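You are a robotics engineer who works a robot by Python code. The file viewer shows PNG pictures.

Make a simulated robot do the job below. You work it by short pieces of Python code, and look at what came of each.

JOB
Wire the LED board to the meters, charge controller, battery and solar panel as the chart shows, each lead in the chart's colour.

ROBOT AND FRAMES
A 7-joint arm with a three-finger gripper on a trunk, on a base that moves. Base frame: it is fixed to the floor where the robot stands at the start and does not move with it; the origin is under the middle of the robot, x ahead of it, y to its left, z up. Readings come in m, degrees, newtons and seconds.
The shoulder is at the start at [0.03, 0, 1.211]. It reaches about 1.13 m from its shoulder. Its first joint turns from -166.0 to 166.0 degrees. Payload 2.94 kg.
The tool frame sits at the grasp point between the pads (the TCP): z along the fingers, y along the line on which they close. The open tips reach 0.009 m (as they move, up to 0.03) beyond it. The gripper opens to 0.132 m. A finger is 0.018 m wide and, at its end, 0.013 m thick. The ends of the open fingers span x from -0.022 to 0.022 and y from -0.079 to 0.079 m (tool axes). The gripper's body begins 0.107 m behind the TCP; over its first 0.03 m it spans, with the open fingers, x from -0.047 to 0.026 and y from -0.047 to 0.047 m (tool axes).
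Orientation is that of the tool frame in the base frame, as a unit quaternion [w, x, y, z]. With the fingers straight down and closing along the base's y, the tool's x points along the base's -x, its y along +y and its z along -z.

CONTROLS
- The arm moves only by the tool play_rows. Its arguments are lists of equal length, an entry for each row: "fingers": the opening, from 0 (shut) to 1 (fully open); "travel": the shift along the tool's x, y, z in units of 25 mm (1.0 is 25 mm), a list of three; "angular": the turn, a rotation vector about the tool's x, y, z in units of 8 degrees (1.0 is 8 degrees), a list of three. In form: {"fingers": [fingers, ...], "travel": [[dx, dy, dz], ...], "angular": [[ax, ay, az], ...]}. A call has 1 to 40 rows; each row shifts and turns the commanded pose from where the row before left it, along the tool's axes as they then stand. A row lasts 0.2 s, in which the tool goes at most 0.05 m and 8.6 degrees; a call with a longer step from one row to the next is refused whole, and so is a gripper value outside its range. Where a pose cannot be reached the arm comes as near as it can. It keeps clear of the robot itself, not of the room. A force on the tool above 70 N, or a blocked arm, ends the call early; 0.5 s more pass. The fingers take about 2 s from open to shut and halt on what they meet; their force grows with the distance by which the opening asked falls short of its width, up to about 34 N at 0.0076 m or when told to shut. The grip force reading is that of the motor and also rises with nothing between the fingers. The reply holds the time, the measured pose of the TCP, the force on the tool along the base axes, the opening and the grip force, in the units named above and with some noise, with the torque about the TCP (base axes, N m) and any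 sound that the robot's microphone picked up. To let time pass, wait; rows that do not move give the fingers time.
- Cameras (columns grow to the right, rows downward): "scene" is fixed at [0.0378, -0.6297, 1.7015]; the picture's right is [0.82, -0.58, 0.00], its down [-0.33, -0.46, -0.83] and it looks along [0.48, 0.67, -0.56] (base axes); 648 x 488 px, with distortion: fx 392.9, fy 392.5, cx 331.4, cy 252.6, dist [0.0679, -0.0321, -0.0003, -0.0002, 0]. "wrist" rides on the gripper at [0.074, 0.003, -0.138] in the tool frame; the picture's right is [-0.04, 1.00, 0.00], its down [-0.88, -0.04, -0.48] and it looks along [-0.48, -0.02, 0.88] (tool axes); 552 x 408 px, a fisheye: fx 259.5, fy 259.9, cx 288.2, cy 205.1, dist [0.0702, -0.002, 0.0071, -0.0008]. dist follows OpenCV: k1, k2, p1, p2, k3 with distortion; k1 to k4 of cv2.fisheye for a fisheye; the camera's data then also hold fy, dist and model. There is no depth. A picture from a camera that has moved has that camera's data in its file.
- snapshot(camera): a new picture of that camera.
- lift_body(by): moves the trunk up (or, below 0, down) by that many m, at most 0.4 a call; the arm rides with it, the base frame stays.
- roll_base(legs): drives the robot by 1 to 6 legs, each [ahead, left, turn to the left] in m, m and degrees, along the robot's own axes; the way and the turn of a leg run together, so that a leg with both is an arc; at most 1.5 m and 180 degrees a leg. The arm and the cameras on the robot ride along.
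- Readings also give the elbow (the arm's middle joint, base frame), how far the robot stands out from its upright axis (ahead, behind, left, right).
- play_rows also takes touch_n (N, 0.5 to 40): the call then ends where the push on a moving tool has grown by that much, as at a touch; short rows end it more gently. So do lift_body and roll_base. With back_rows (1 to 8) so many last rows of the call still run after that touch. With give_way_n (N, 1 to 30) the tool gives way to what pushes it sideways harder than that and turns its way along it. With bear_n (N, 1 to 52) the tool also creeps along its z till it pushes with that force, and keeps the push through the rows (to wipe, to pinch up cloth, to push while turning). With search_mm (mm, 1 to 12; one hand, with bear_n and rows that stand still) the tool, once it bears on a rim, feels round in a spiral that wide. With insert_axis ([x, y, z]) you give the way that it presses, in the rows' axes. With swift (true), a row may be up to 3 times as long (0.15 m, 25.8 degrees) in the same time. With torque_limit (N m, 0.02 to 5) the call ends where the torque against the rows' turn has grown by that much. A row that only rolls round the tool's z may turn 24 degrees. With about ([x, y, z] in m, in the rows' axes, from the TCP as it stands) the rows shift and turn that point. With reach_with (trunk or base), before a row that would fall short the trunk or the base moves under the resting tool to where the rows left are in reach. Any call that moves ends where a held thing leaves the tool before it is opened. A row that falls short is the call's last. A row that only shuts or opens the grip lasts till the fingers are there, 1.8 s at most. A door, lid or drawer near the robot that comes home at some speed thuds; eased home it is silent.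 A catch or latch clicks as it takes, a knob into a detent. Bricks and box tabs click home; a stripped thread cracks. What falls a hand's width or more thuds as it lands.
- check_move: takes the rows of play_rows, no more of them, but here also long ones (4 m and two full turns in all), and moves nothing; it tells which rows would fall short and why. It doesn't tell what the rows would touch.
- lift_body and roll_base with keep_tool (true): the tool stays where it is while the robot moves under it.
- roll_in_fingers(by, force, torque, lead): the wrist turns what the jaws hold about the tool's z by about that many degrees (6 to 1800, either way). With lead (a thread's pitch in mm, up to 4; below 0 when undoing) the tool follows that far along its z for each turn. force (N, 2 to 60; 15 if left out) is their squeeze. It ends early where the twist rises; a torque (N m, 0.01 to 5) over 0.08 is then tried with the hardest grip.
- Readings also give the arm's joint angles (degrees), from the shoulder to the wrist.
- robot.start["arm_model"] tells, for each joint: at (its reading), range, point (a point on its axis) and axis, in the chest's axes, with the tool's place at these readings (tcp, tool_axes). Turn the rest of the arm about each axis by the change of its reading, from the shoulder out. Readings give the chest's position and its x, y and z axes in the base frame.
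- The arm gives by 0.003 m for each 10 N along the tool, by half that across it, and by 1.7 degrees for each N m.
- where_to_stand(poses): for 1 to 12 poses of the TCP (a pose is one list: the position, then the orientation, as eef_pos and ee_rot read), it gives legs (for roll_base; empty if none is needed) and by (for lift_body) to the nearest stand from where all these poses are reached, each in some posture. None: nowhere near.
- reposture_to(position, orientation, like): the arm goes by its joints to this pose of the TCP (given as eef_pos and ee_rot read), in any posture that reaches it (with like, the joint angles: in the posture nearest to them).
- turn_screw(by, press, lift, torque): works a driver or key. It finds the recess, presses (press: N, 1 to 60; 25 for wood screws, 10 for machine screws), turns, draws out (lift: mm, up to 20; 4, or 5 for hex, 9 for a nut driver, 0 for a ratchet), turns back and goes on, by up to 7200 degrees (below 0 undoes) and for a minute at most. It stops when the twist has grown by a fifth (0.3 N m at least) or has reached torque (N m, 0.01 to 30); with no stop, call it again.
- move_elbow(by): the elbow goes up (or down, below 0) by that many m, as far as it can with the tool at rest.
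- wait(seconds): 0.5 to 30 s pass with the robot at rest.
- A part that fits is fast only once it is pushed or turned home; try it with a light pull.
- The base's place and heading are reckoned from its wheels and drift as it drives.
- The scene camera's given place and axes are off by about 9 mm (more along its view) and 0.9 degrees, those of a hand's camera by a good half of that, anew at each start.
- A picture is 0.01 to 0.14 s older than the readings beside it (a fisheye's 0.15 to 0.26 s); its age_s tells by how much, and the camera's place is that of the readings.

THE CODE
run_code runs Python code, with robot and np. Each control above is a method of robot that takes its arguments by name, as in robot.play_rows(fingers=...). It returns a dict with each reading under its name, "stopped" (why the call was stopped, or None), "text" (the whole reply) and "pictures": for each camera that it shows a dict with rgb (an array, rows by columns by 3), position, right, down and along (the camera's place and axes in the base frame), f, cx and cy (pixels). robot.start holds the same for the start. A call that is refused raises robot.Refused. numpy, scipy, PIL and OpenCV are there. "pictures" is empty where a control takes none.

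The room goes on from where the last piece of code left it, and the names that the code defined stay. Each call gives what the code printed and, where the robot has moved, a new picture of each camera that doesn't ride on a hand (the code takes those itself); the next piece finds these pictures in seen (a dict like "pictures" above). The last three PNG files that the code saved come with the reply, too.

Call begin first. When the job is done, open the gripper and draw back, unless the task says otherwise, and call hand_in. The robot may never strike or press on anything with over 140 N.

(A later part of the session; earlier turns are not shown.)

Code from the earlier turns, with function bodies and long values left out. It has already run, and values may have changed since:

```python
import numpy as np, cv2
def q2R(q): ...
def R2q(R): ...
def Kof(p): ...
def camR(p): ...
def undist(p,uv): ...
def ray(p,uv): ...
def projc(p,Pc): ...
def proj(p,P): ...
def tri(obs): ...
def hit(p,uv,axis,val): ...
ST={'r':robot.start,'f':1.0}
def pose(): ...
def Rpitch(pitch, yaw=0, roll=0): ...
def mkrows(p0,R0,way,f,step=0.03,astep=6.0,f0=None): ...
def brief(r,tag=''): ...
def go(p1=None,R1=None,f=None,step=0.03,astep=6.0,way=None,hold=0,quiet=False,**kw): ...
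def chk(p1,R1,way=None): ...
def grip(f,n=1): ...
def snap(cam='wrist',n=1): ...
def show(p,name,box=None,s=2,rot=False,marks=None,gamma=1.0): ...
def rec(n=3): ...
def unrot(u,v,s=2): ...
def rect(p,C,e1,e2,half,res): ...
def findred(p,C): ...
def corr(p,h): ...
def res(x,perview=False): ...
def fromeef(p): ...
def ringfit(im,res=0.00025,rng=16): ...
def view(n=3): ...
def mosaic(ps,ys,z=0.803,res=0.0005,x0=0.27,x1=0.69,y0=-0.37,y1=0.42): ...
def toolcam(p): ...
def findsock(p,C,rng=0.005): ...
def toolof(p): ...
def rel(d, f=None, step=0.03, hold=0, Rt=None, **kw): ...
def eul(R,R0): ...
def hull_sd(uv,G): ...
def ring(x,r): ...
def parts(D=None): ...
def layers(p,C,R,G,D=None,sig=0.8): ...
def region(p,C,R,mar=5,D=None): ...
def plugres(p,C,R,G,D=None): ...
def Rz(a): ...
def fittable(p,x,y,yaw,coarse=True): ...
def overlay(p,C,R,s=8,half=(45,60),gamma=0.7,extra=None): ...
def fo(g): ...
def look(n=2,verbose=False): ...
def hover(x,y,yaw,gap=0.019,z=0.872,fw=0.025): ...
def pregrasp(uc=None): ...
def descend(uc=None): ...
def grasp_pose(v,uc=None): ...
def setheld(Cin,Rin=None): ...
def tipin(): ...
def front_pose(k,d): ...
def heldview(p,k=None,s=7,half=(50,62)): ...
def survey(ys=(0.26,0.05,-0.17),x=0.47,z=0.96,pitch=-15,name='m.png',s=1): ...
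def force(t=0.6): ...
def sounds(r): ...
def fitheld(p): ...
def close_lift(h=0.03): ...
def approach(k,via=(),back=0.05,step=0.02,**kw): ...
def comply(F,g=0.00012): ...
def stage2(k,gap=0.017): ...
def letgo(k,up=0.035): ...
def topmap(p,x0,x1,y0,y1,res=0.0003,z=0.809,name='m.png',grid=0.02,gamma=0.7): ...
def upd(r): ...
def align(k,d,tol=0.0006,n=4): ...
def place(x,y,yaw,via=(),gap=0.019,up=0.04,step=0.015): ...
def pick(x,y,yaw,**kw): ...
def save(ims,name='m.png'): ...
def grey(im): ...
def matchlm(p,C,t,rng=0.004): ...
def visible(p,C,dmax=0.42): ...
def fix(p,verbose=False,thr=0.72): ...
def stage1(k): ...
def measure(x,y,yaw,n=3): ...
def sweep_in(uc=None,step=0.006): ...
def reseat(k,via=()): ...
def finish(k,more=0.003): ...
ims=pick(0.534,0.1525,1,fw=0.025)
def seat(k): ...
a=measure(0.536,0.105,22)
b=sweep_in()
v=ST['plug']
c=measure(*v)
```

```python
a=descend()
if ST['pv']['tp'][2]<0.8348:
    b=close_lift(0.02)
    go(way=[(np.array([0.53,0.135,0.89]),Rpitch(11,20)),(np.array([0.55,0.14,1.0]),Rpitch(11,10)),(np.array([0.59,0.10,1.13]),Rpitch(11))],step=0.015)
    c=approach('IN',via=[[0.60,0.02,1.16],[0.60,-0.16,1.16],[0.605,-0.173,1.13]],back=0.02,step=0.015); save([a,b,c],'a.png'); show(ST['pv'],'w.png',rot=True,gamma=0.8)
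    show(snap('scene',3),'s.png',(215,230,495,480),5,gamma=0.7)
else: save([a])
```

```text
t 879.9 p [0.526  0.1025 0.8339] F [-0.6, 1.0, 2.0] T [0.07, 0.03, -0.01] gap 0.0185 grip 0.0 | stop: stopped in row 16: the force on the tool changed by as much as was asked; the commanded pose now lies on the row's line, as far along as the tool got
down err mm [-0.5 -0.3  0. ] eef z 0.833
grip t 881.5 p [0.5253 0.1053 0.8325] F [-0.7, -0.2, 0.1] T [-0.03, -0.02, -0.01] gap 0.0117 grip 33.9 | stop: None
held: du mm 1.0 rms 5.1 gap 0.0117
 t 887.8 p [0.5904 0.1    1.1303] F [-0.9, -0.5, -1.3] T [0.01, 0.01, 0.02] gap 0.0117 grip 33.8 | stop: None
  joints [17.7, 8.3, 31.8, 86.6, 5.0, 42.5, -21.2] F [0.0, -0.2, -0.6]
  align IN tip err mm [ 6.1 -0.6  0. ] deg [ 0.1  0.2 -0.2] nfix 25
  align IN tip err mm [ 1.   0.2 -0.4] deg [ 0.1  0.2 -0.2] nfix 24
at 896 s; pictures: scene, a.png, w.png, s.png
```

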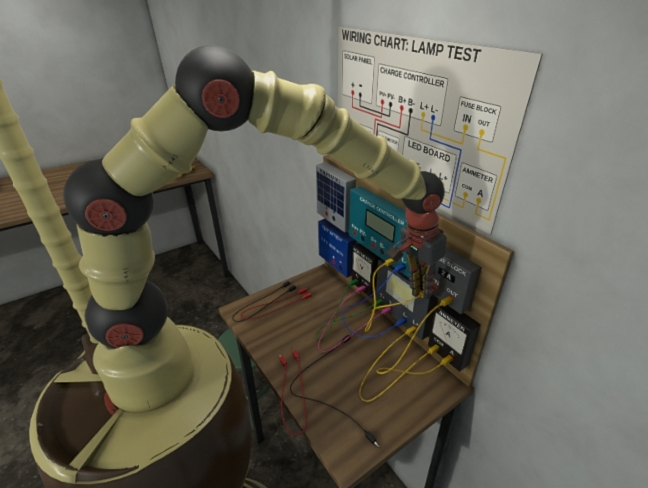

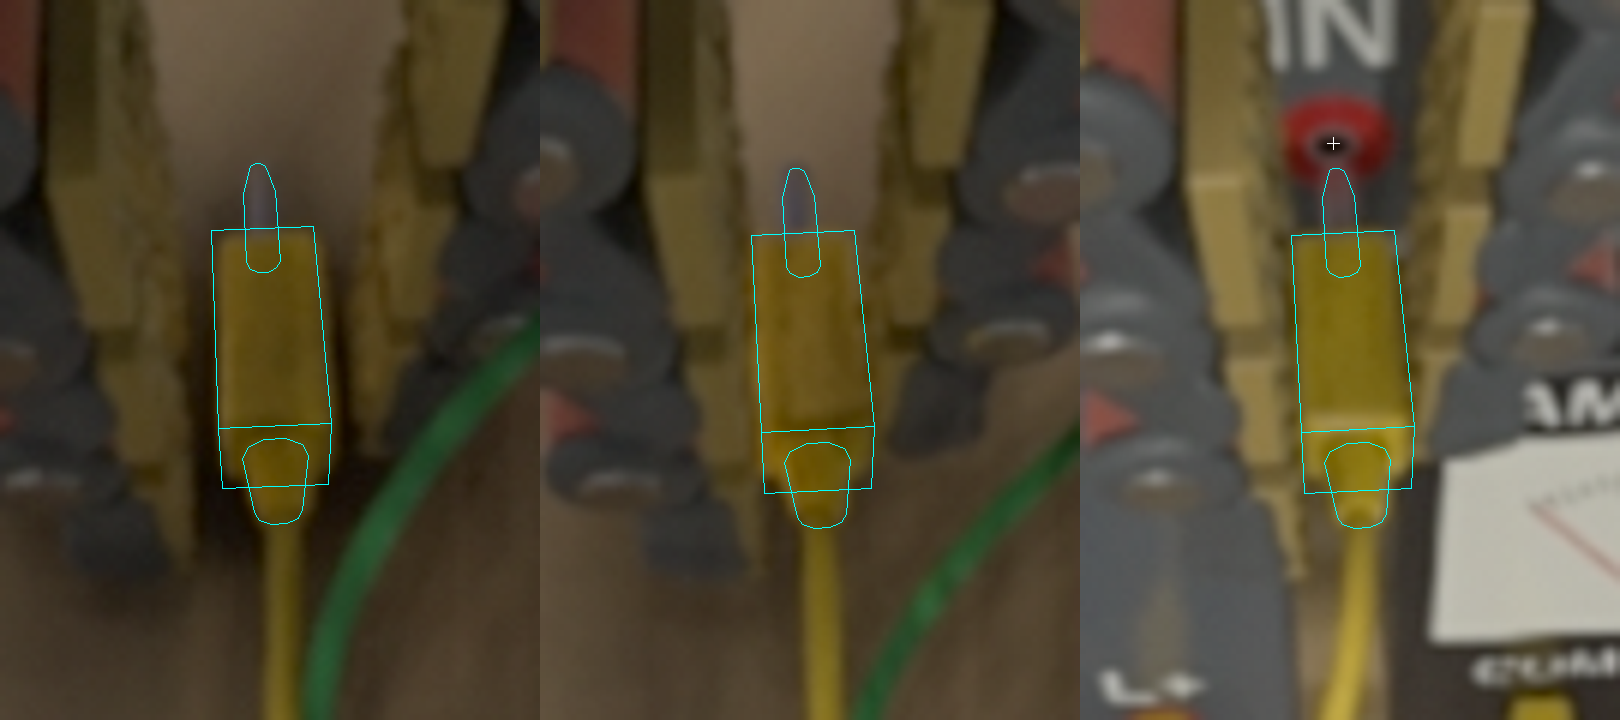

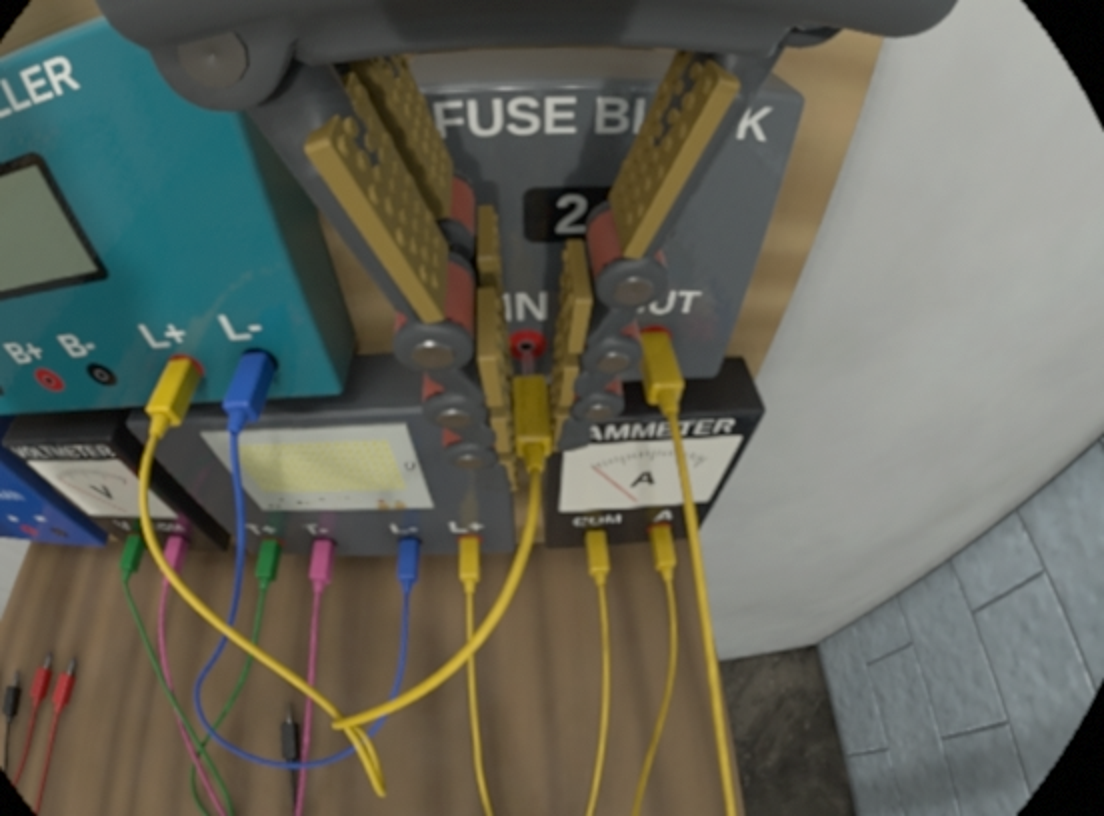

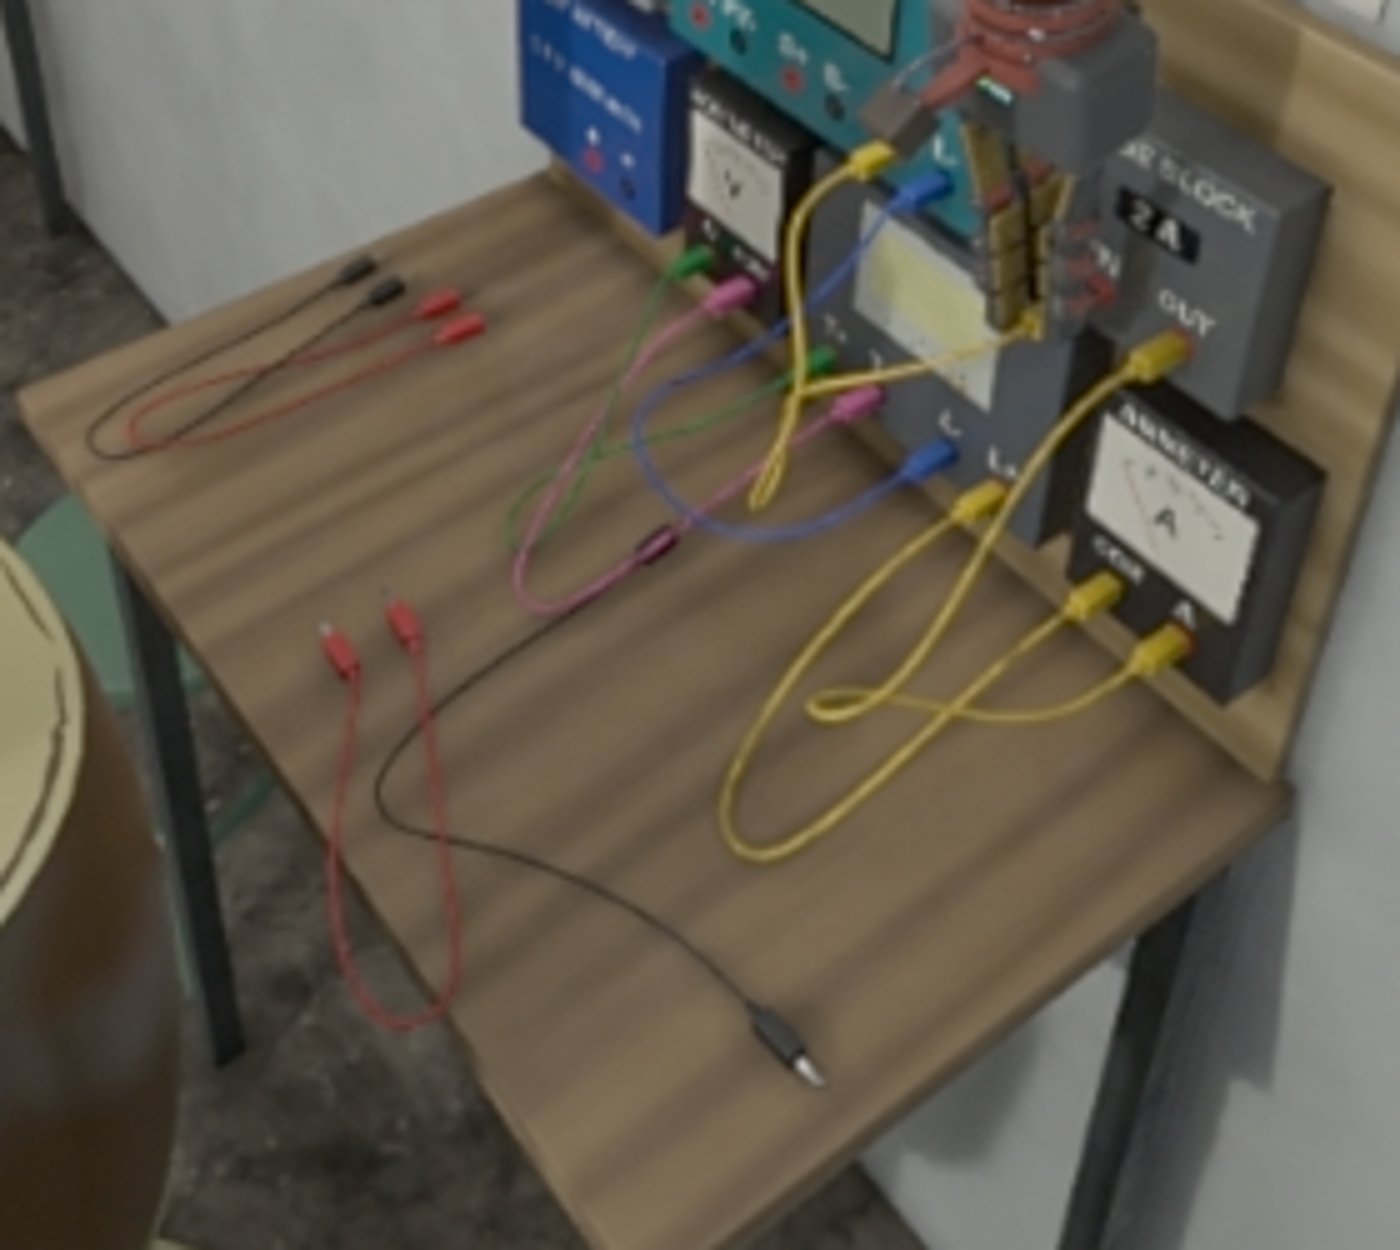

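```python
if seat('IN'):
    go(way=[(np.array([0.58,-0.17,1.17]),Rpitch(11)),(np.array([0.43,0.05,1.15]),Rpitch(0)),(np.array([0.45,0.12,1.02]),Rpitch(-10))],f=fo(0.12)); p=look(3); topmap(p,0.26,0.62,-0.33,0.38,res=0.00045,name='t.png')
```

```text
stage1 [[-0.9, 0.7, -1.0], [-1.2, 2.1, -0.1], [-2.8, 1.6, -0.1], [-0.6, -0.3, -0.7], [-2.3, 1.6, -1.3], [-5.5, -0.5, -1.1], [-9.7, -0.4, -0.3]] 
  depth mm [10.4  0.  -0.7] nfix 21
grip t 911.9 p [ 0.6474 -0.1729  1.1009] F [-0.5, 0.6, 0.9] T [0.01, 0.0, -0.01] gap 0.0175 grip 0.1 | stop: None
grip t 914.0 p [ 0.6422 -0.1729  1.0992] F [0.8, -0.7, -0.7] T [0.0, 0.03, 0.05] gap 0.012 grip 33.7 | stop: None
   HEARD snap t 920.3
  stage2 [(0.0, 0.6421), (-2.2, 0.6422), (-5.8, 0.6422), (-9.4, 0.6426), (-6.2, 0.6465), (-8.4, 0.647), (-10.2, 0.647), (-17.5, 0.6472)] F [-17.5  -0.1   3.7] 
  finger clearance mm 2.9 gap 0.012
grip t 927.6 p [ 0.645  -0.1728  1.0999] F [0.6, -0.3, 0.1] T [0.0, -0.02, 0.01] gap 0.0188 grip 0.1 | stop: None
 t 933.3 p [0.4509 0.1198 1.017 ] F [-0.4, -0.6, -0.2] T [0.02, 0.02, 0.0] gap 0.1199 grip 0.1 | stop: None
map: x=0.6200-row*0.00045, y=0.3800-col*0.00045
at 934 s; pictures: scene, m.png, t.png
```

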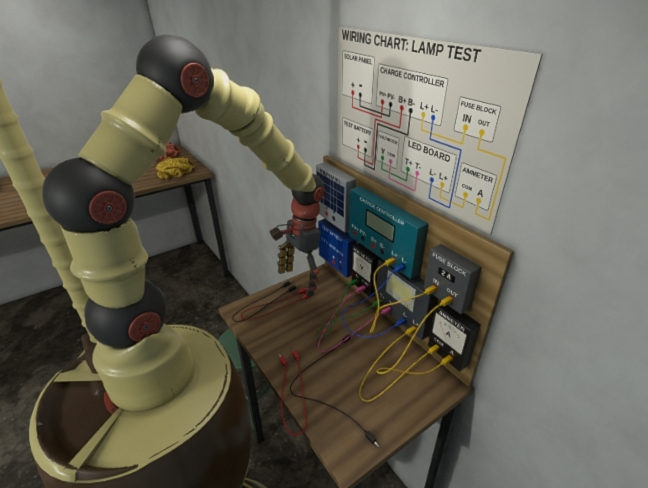

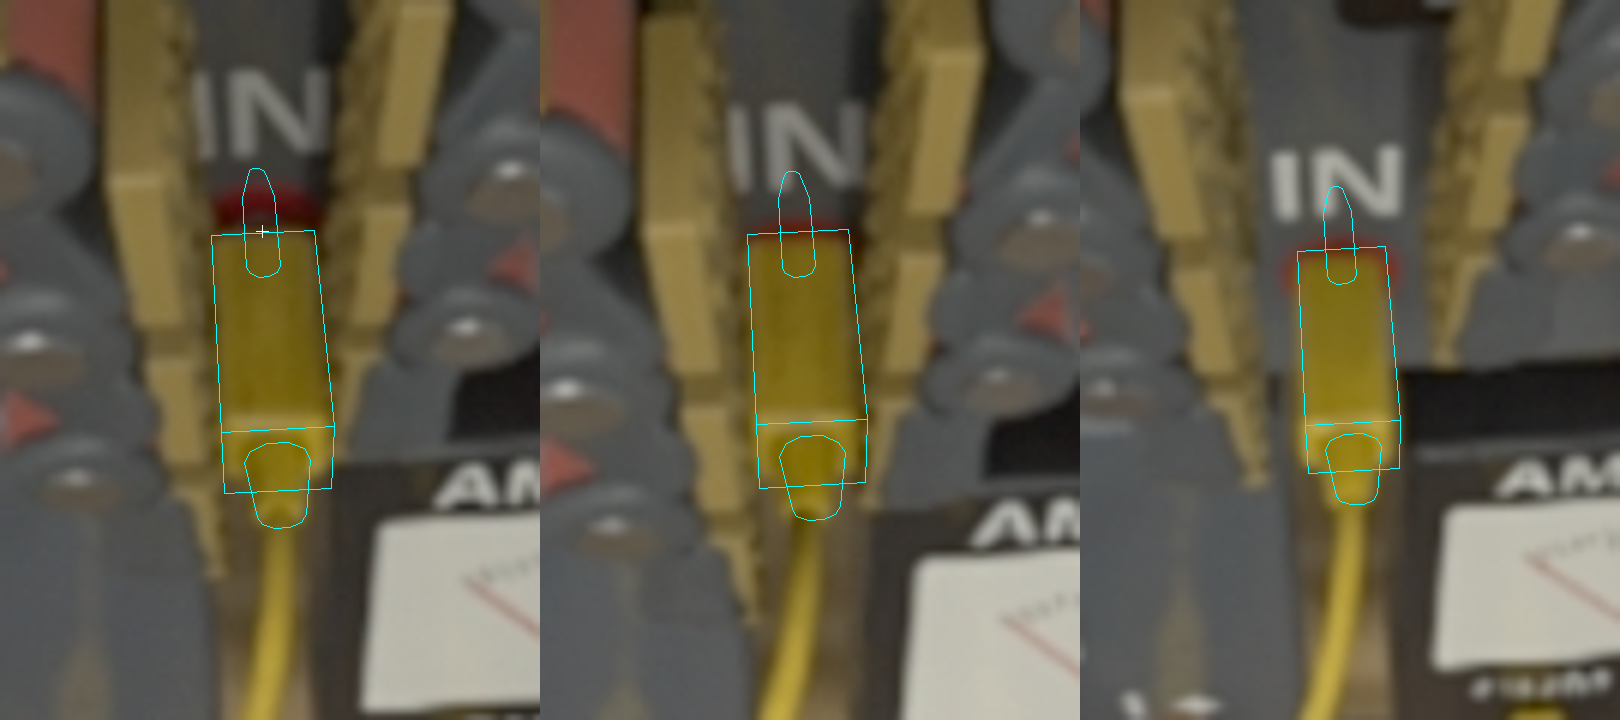

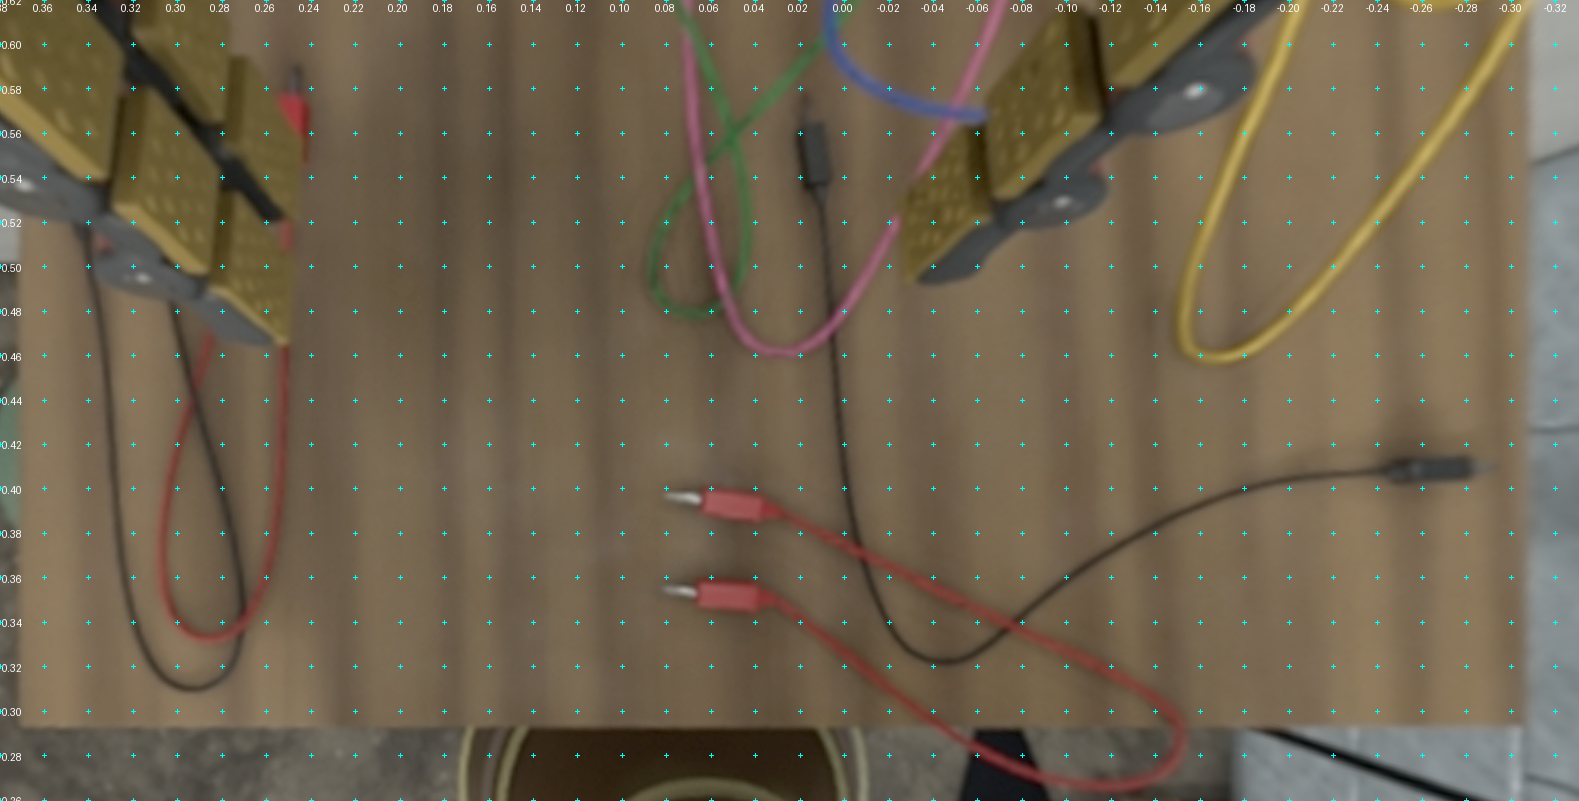

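```python
go([0.56,0.25,0.95],Rpitch(11),f=fo(0.019),hold=3)
ims=pick(0.5625,0.2495,-3)
if ims:
    ims.append(place(0.55,0.175,-10,via=[[0.55,0.21,0.86]])); save(ims,'a.png')
    go([0.55,0.3,0.90],Rpitch(11),quiet=True)
    ims=pick(0.5395,0.315,9)
    if ims:
        ims.append(place(0.545,0.243,-10,via=[[0.535,0.28,0.865]])); save(ims,'b.png')
        go([0.50,0.26,0.96],Rpitch(-15),f=fo(0.12)); p=look(3); topmap(p,0.29,0.62,0.05,0.38,name='t.png')
```

```text
t 936.6 p [0.5625 0.2483 0.9516] F [0.2, 0.4, -0.3] T [0.02, 0.01, 0.0] gap 0.0193 grip 0.0 | stop: None
plug [ 0.5622  0.25   -4.3017] rms 6.1 nfix 9
pregrasp err mm [-0.5 -0.4  1.5] nfix 4
 t 944.2 p [0.5514 0.252  0.8321] F [0.2, 0.7, 1.6] T [0.0, 0.03, 0.0] gap 0.0193 grip 0.1 | stop: stopped in row 17: the force on the tool changed by as much as was asked; the commanded pose now lies on the row's line, as far along as the tool got
down err mm [-0.2 -0.2  0.6] eef z 0.8321
grip t 945.8 p [0.5517 0.252  0.8322] F [0.0, 0.3, 0.3] T [-0.01, 0.0, -0.04] gap 0.0121 grip 33.9 | stop: None
held: du mm 0.5 rms 6.6 gap 0.0121
 t 951.6 p [0.5425 0.1795 0.8327] F [0.8, 0.2, 0.4] T [-0.03, 0.0, 0.0] gap 0.0121 grip 33.6 | stop: stopped in row 8: the force on the tool changed by as much as was asked; the commanded pose now lies on the row's line, as far along as the tool got
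grip t 952.8 p [0.5421 0.179  0.8318] F [-0.5, 0.3, 0.6] T [-0.03, -0.05, -0.01] gap 0.0192 grip 0.0 | stop: None
plug [0.5407 0.3158 9.7832] rms 5.4 nfix 5
pregrasp err mm [-0.3  1.4  1.3] nfix 4
 t 963.4 p [0.5318 0.3149 0.8333] F [0.0, 0.5, 0.9] T [0.05, 0.01, 0.01] gap 0.0192 grip 0.1 | stop: stopped in row 17: the force on the tool changed by as much as was asked; the commanded pose now lies on the row's line, as far along as the tool got
down err mm [ 0.6 -0.2 -0. ] eef z 0.8333
grip t 965.0 p [0.5317 0.315  0.8326] F [-0.5, 0.4, -0.3] T [-0.01, -0.01, -0.01] gap 0.0119 grip 34.2 | stop: None
held: du mm -2.0 rms 5.0 gap 0.0119
 t 970.8 p [0.5413 0.2457 0.8331] F [-0.3, -0.7, -0.2] T [0.03, 0.0, -0.02] gap 0.0119 grip 34.1 | stop: stopped in row 7: the force on the tool changed by as much as was asked; the commanded pose now lies on the row's line, as far along as the tool got
grip t 971.8 p [0.5387 0.2468 0.833 ] F [0.7, -0.1, -0.2] T [0.0, 0.0, 0.01] gap 0.0196 grip 0.0 | stop: None
 t 975.2 p [0.4993 0.2615 0.9614] F [-0.1, 0.6, -0.3] T [0.01, -0.02, -0.02] gap 0.1066 grip 0.1 | stop: None
map: x=0.6200-row*0.0003, y=0.3800-col*0.0003
at 976 s; pictures: scene, a.png, b.png, t.png
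```

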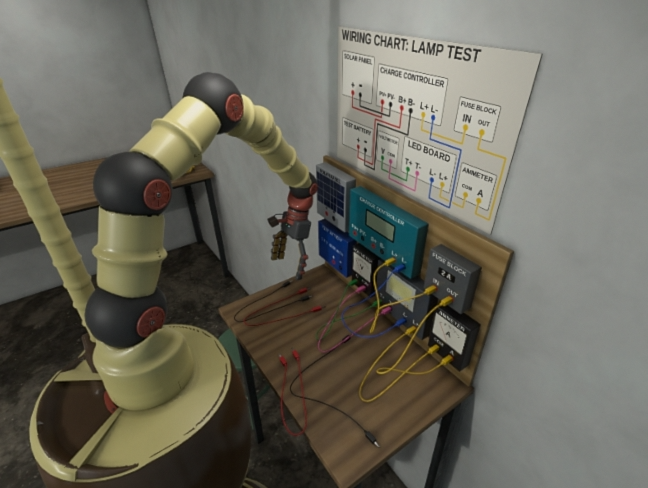

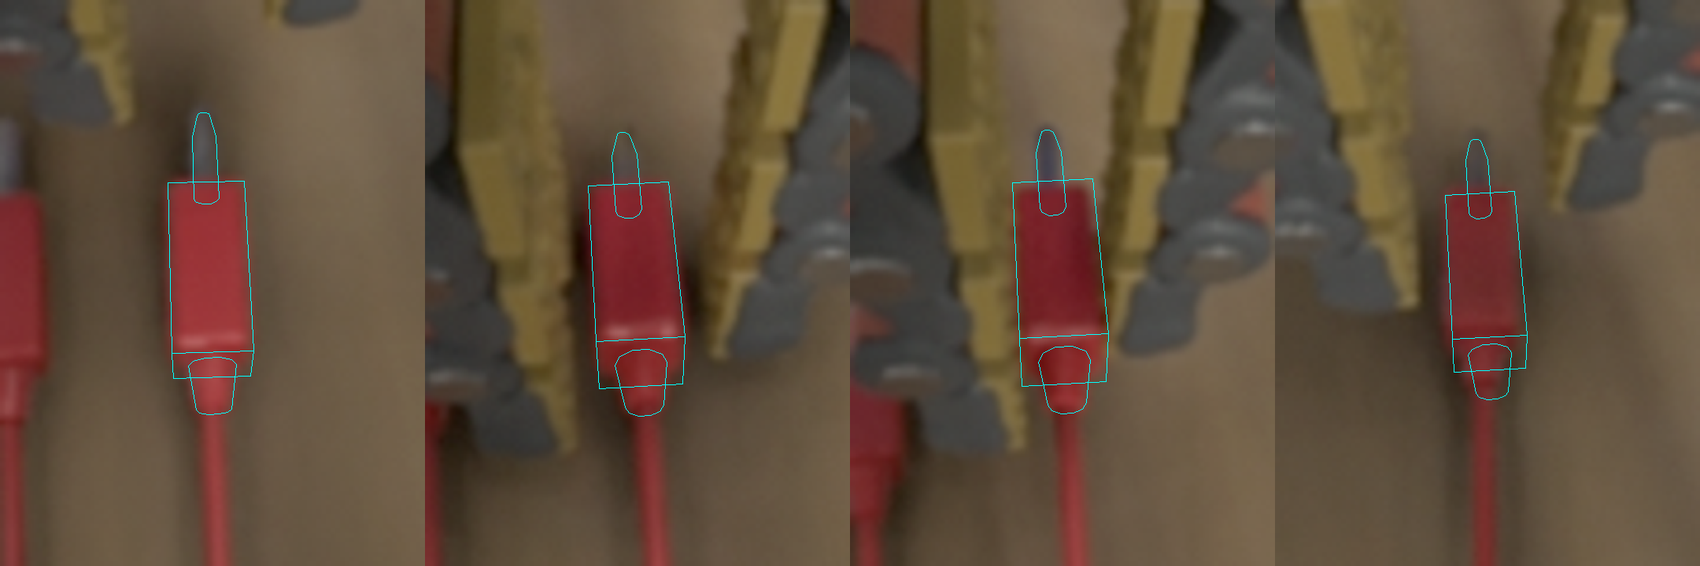

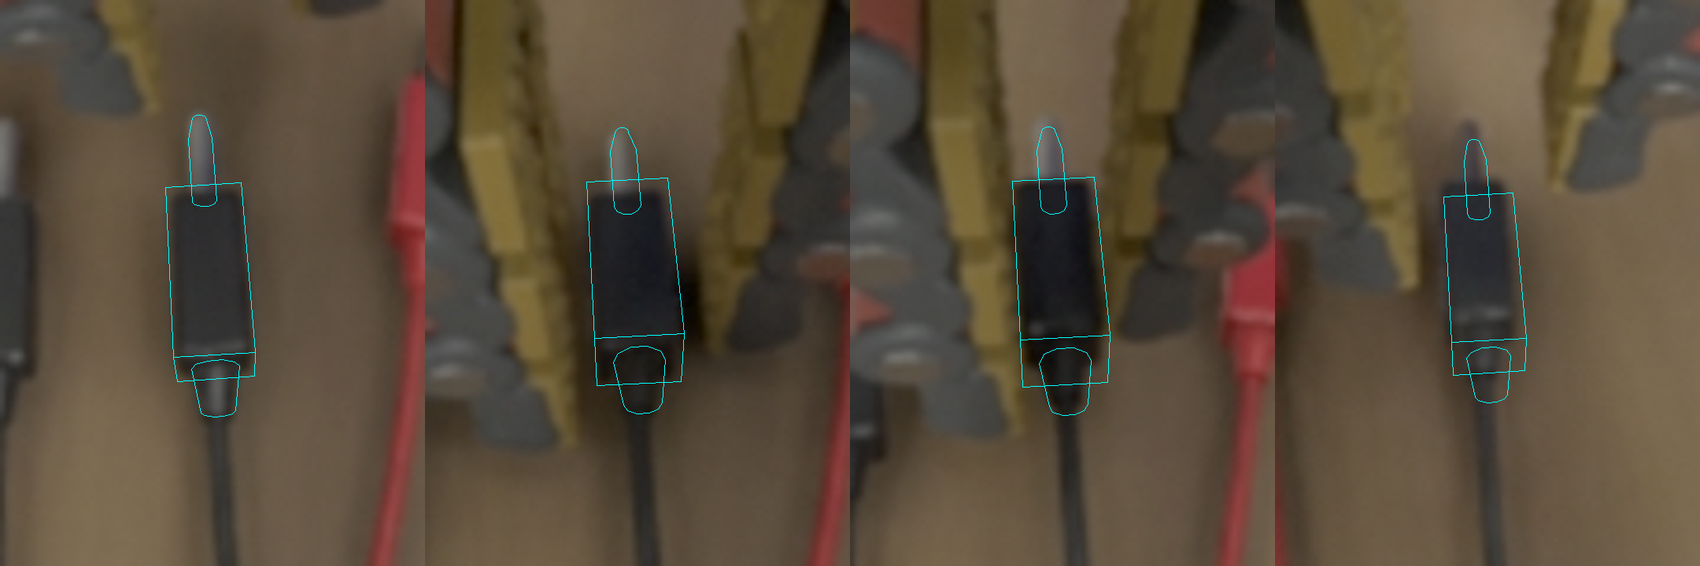

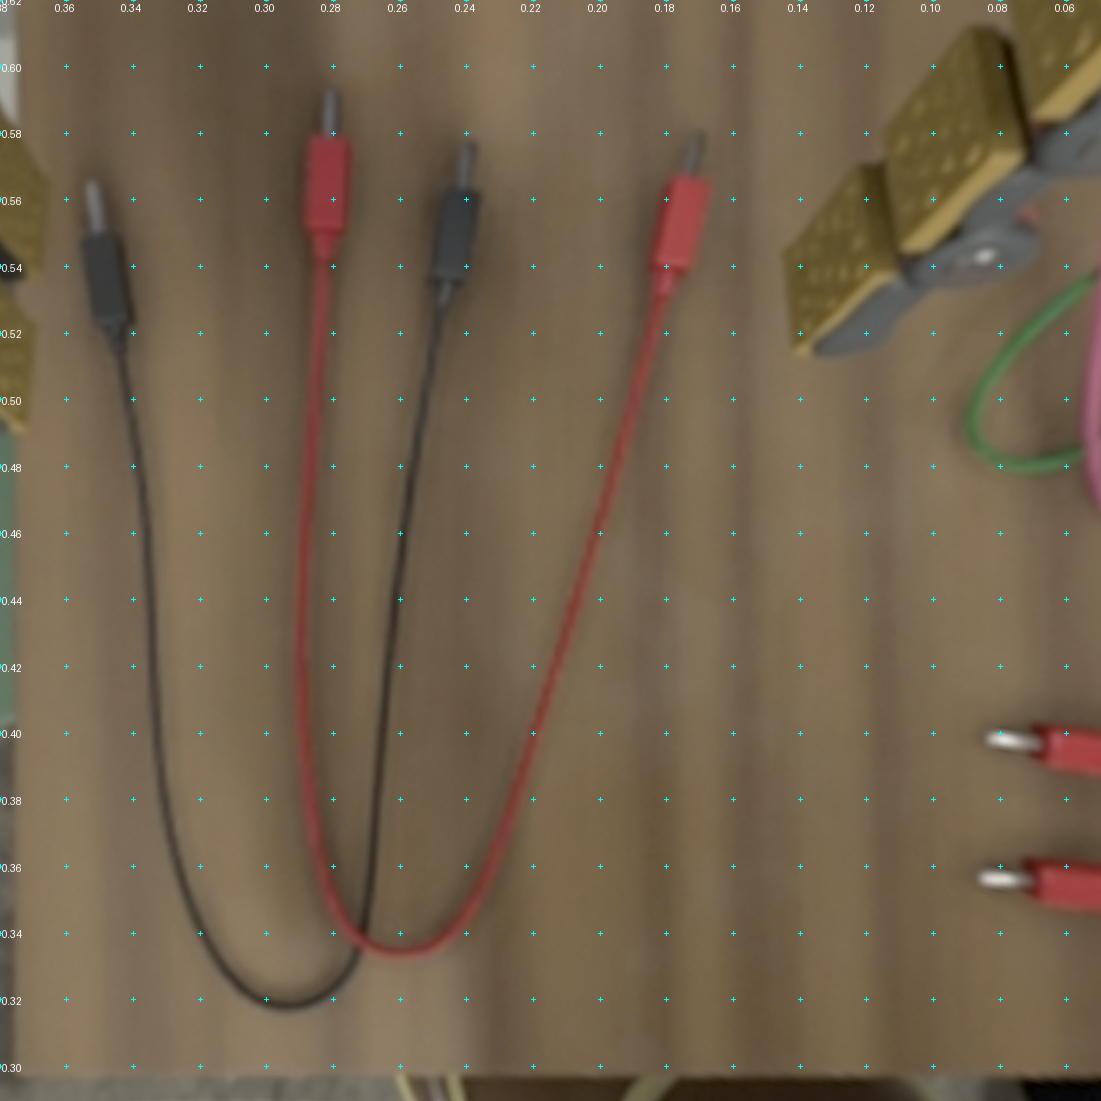

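```python
go([0.57,0.28,0.94],Rpitch(11),f=fo(0.019),hold=4)
ims=pick(0.5635,0.281,-2)
if ims:
    ims.append(approach('bat+',via=[[0.55,0.275,0.91]])); save(ims,'a.png')
    if seat('bat+'):
        go([0.58,0.20,0.99],Rpitch(0),f=fo(0.1)); p=look(3); topmap(p,0.38,0.64,0.05,0.38,name='t.png')
```

```text
t 977.6 p [0.5711 0.2804 0.9395] F [0.0, -0.1, 0.5] T [0.03, 0.04, 0.0] gap 0.0183 grip 0.0 | stop: None
plug [ 0.5637  0.2818 -3.149 ] rms 4.9 nfix 7
pregrasp err mm [-0.2  0.6  1. ] nfix 5
 t 984.8 p [0.5548 0.2836 0.833 ] F [0.6, -0.4, 0.1] T [0.03, -0.01, -0.02] gap 0.0183 grip 0.0 | stop: stopped in row 15: the force on the tool changed by as much as was asked; the commanded pose now lies on the row's line, as far along as the tool got
down err mm [ 1.2 -0.3 -0. ] eef z 0.833
grip t 986.4 p [0.5553 0.2838 0.8331] F [1.2, 0.0, -0.6] T [0.0, 0.01, 0.01] gap 0.0117 grip 33.8 | stop: None
held: du mm -2.0 rms 4.5 gap 0.0117
  joints [-25.2, 23.2, 38.5, 79.6, -10.0, 28.8, 33.8] F [0.6, -0.1, 0.5]
  align bat+ tip err mm [9.4 1.4 0. ] deg [0.2 0.  0.2] nfix 13
  align bat+ tip err mm [-0.6 -0.4 -0. ] deg [0.2 0.1 0.2] nfix 13
  stage1 [[-1.5, -0.8, -0.2], [-2.8, -2.9, 1.3], [-2.7, -0.1, 0.4], [-1.8, -1.4, -1.4], [-4.0, 0.8, -0.5]] 
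  depth mm [ 8.7  0.6 -0.4] nfix 12
grip t 1003.0 p [0.6485 0.2579 0.9261] F [-1.8, 0.1, 1.4] T [0.01, 0.03, -0.04] gap 0.0168 grip 0.1 | stop: None
grip t 1005.3 p [0.6385 0.2575 0.9256] F [-0.3, 0.6, 0.2] T [-0.02, 0.02, 0.01] gap 0.012 grip 33.5 | stop: None
   HEARD snap t 1012.8
  stage2 [(-3.3, 0.6385), (-6.2, 0.6389), (-9.5, 0.6391), (-9.8, 0.6408), (-7.5, 0.6423), (-8.4, 0.644), (-10.9, 0.6449), (-13.4, 0.645), (-17.4, 0.6451)] F [-17.4  -0.5   3.9] 
  finger clearance mm 4.5 gap 0.012
grip t 1020.0 p [0.6445 0.2576 0.9254] F [0.0, 0.9, 0.5] T [0.0, 0.04, -0.01] gap 0.0187 grip 0.1 | stop: None
 t 1023.3 p [0.5814 0.2    0.99  ] F [1.3, -0.5, 0.1] T [0.01, 0.02, 0.0] gap 0.1001 grip 0.1 | stop: None
map: x=0.6399-row*0.0003, y=0.3800-col*0.0003
at 1024 s; pictures: scene, a.png, m.png, t.png
```

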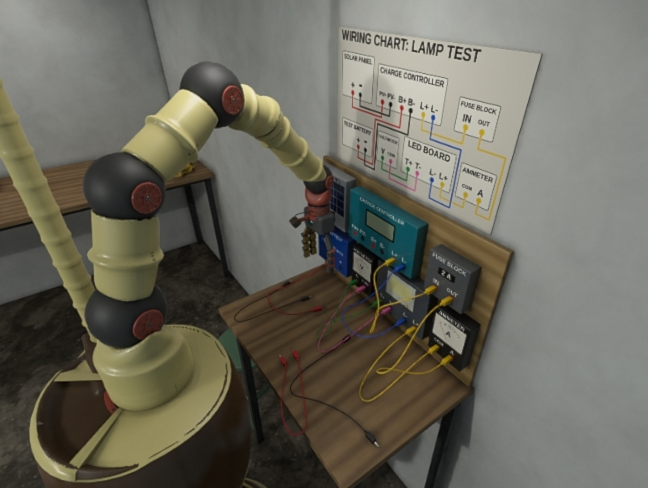

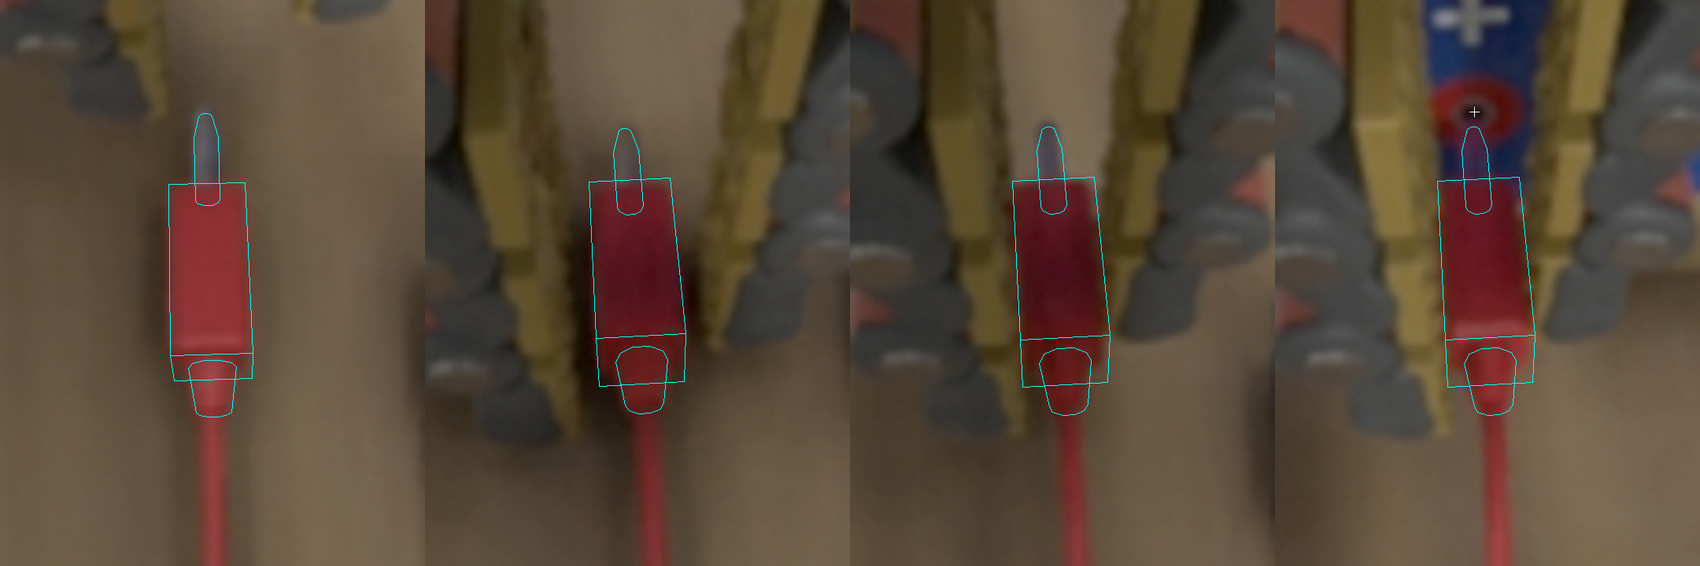

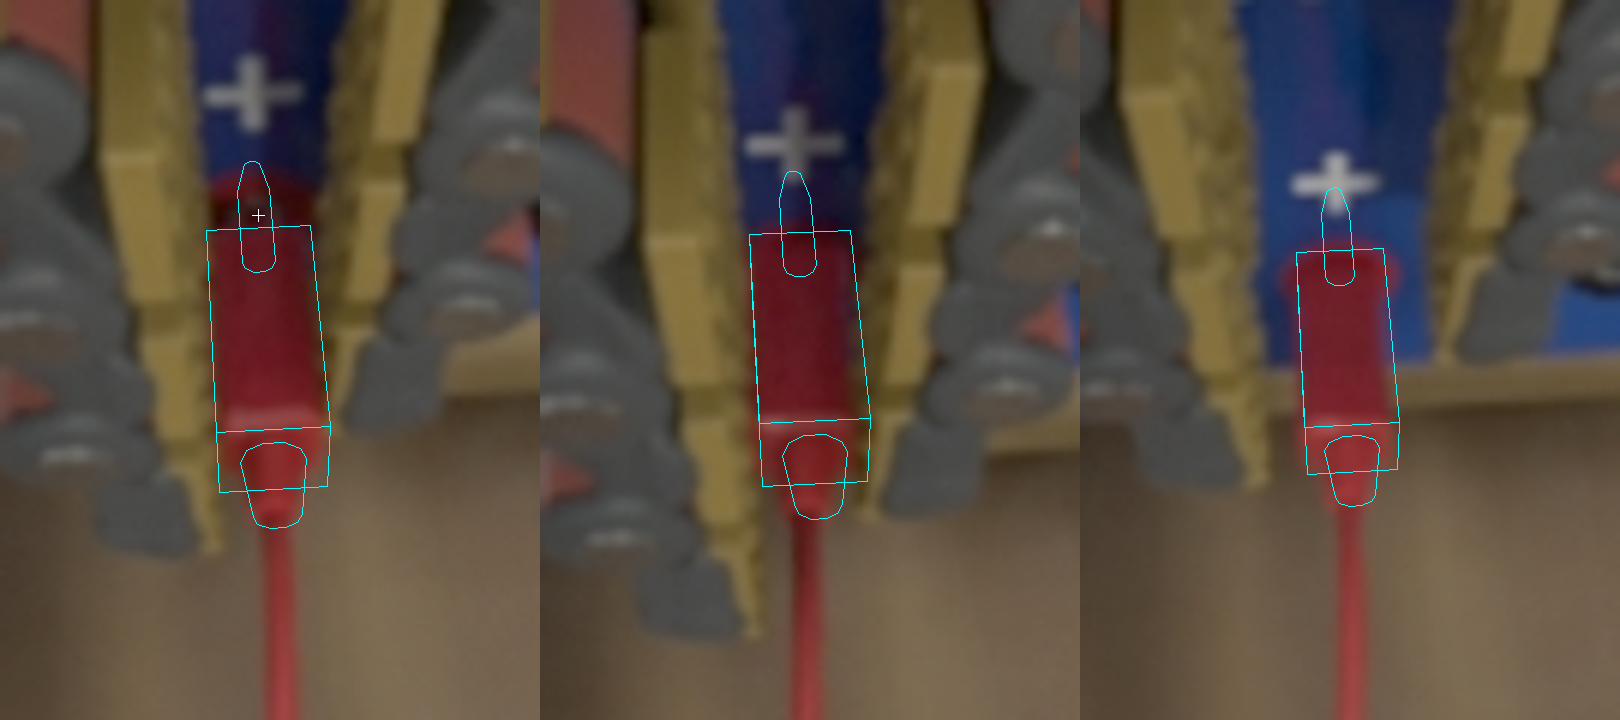

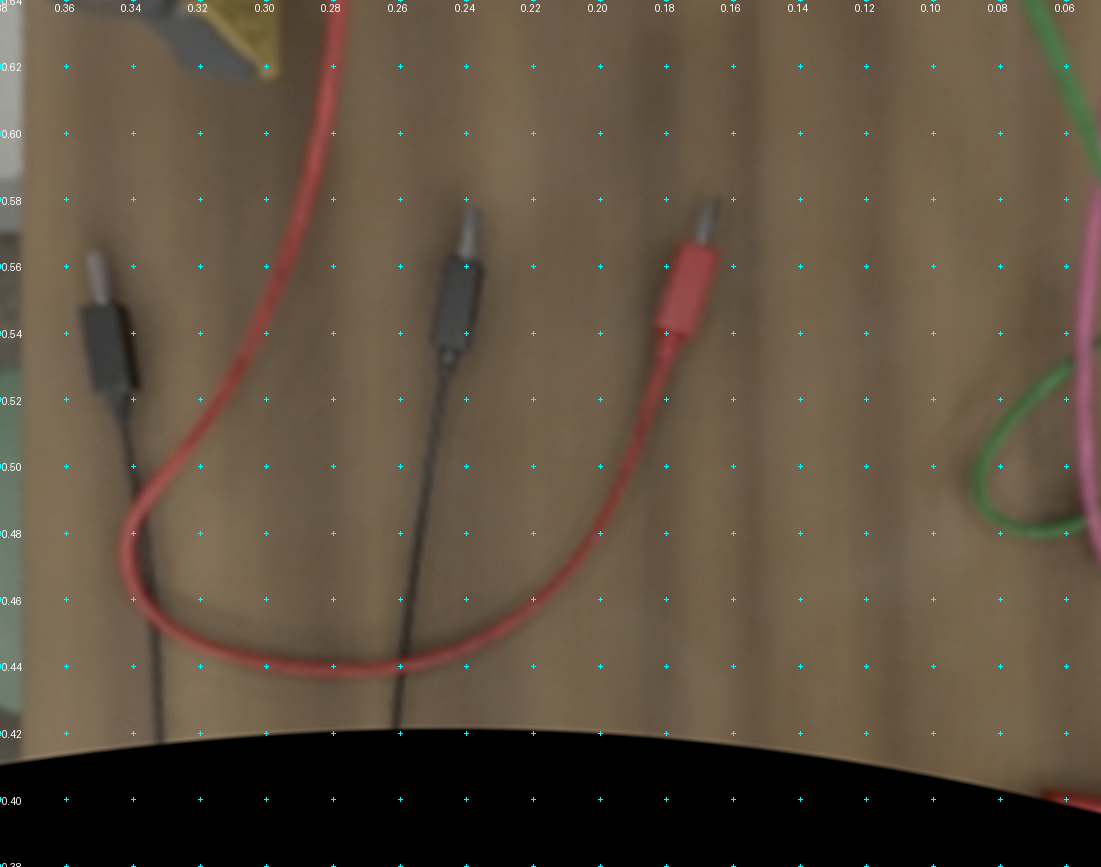

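```python
go([0.57,0.17,0.95],Rpitch(11,-17),f=fo(0.019),hold=4)
ims=pick(0.553,0.174,-17)
if ims:
    go([0.545,0.16,1.0],Rpitch(11,-8),step=0.015)
    ims.append(approach('B+',via=[[0.56,0.09,1.10]],back=0.04,step=0.015)); save(ims,'a.png')
    if seat('B+'):
        go(way=[(np.array([0.56,0.12,1.16]),Rpitch(11)),(np.array([0.50,0.25,1.10]),Rpitch(0))],f=fo(0.1)); p=look(3); show(p,'w.png',rot=True,s=2.5,gamma=0.8)
```

```text
t 1025.4 p [0.5702 0.1694 0.9487] F [0.2, 0.5, -0.5] T [0.01, 0.01, 0.0] gap 0.0192 grip 0.1 | stop: None
plug [  0.5522   0.1741 -17.4269] rms 4.1 nfix 7
pregrasp err mm [ 0.1 -0.3 -0. ] nfix 0
 t 1032.7 p [0.5422 0.1786 0.8327] F [-0.3, -0.4, 0.2] T [0.01, -0.01, 0.0] gap 0.0192 grip 0.1 | stop: stopped in row 15: the force on the tool changed by as much as was asked; the commanded pose now lies on the row's line, as far along as the tool got
down err mm [-0.9 -0.7 -1. ] eef z 0.8326
grip t 1034.3 p [0.5441 0.1783 0.8325] F [0.3, -0.3, -0.1] T [0.0, -0.02, 0.02] gap 0.0118 grip 33.8 | stop: None
held: du mm 0.0 rms 5.3 gap 0.0118
 t 1038.3 p [0.5444 0.1605 0.998 ] F [0.3, 0.5, 0.4] T [0.02, 0.0, 0.02] gap 0.0118 grip 34.1 | stop: None
  joints [-6.4, 5.5, 31.5, 91.2, -2.0, 40.4, 7.8] F [0.0, 0.5, -0.3]
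  align B+ tip err mm [ 7.7 -0.1 -1.7] deg [ 0.1  0.3 -0. ] nfix 34
  align B+ tip err mm [-0.7  0.4 -0.1] deg [ 0.1  0.3 -0. ] nfix 34
  stage1 [[-1.7, -0.1, -1.8], [-3.3, 1.4, -1.6], [-2.3, 0.0, -4.8], [-3.5, 0.2, -1.8], [-2.7, 0.7, -0.4], [-4.0, 0.3, -1.7]] 
  depth mm [ 9.2  0.1 -0.7] nfix 33
grip t 1056.2 p [0.6473 0.0603 1.1   ] F [-0.1, -0.7, -0.9] T [0.0, -0.02, 0.0] gap 0.0174 grip 0.1 | stop: None
grip t 1058.5 p [0.6389 0.0631 1.0985] F [-0.5, 0.3, -0.3] T [0.05, 0.01, 0.02] gap 0.0123 grip 33.7 | stop: None
   HEARD snap t 1066.3
  stage2 [(-5.0, 0.6394), (-5.7, 0.6398), (-8.1, 0.6408), (-8.0, 0.6409), (-7.3, 0.6435), (-6.8, 0.6448), (-12.8, 0.6446), (-18.0, 0.6447)] F [-18.    0.    4.4] 
  finger clearance mm 3.7 gap 0.0123
grip t 1073.4 p [0.6439 0.0622 1.0982] F [0.7, 0.0, 0.1] T [0.0, 0.0, 0.01] gap 0.0186 grip 0.2 | stop: None
 t 1077.6 p [0.5007 0.2532 1.0986] F [-0.5, -0.2, 0.5] T [0.0, 0.03, -0.02] gap 0.1002 grip 0.1 | stop: None
at 1078 s; pictures: scene, a.png, m.png, w.png
```

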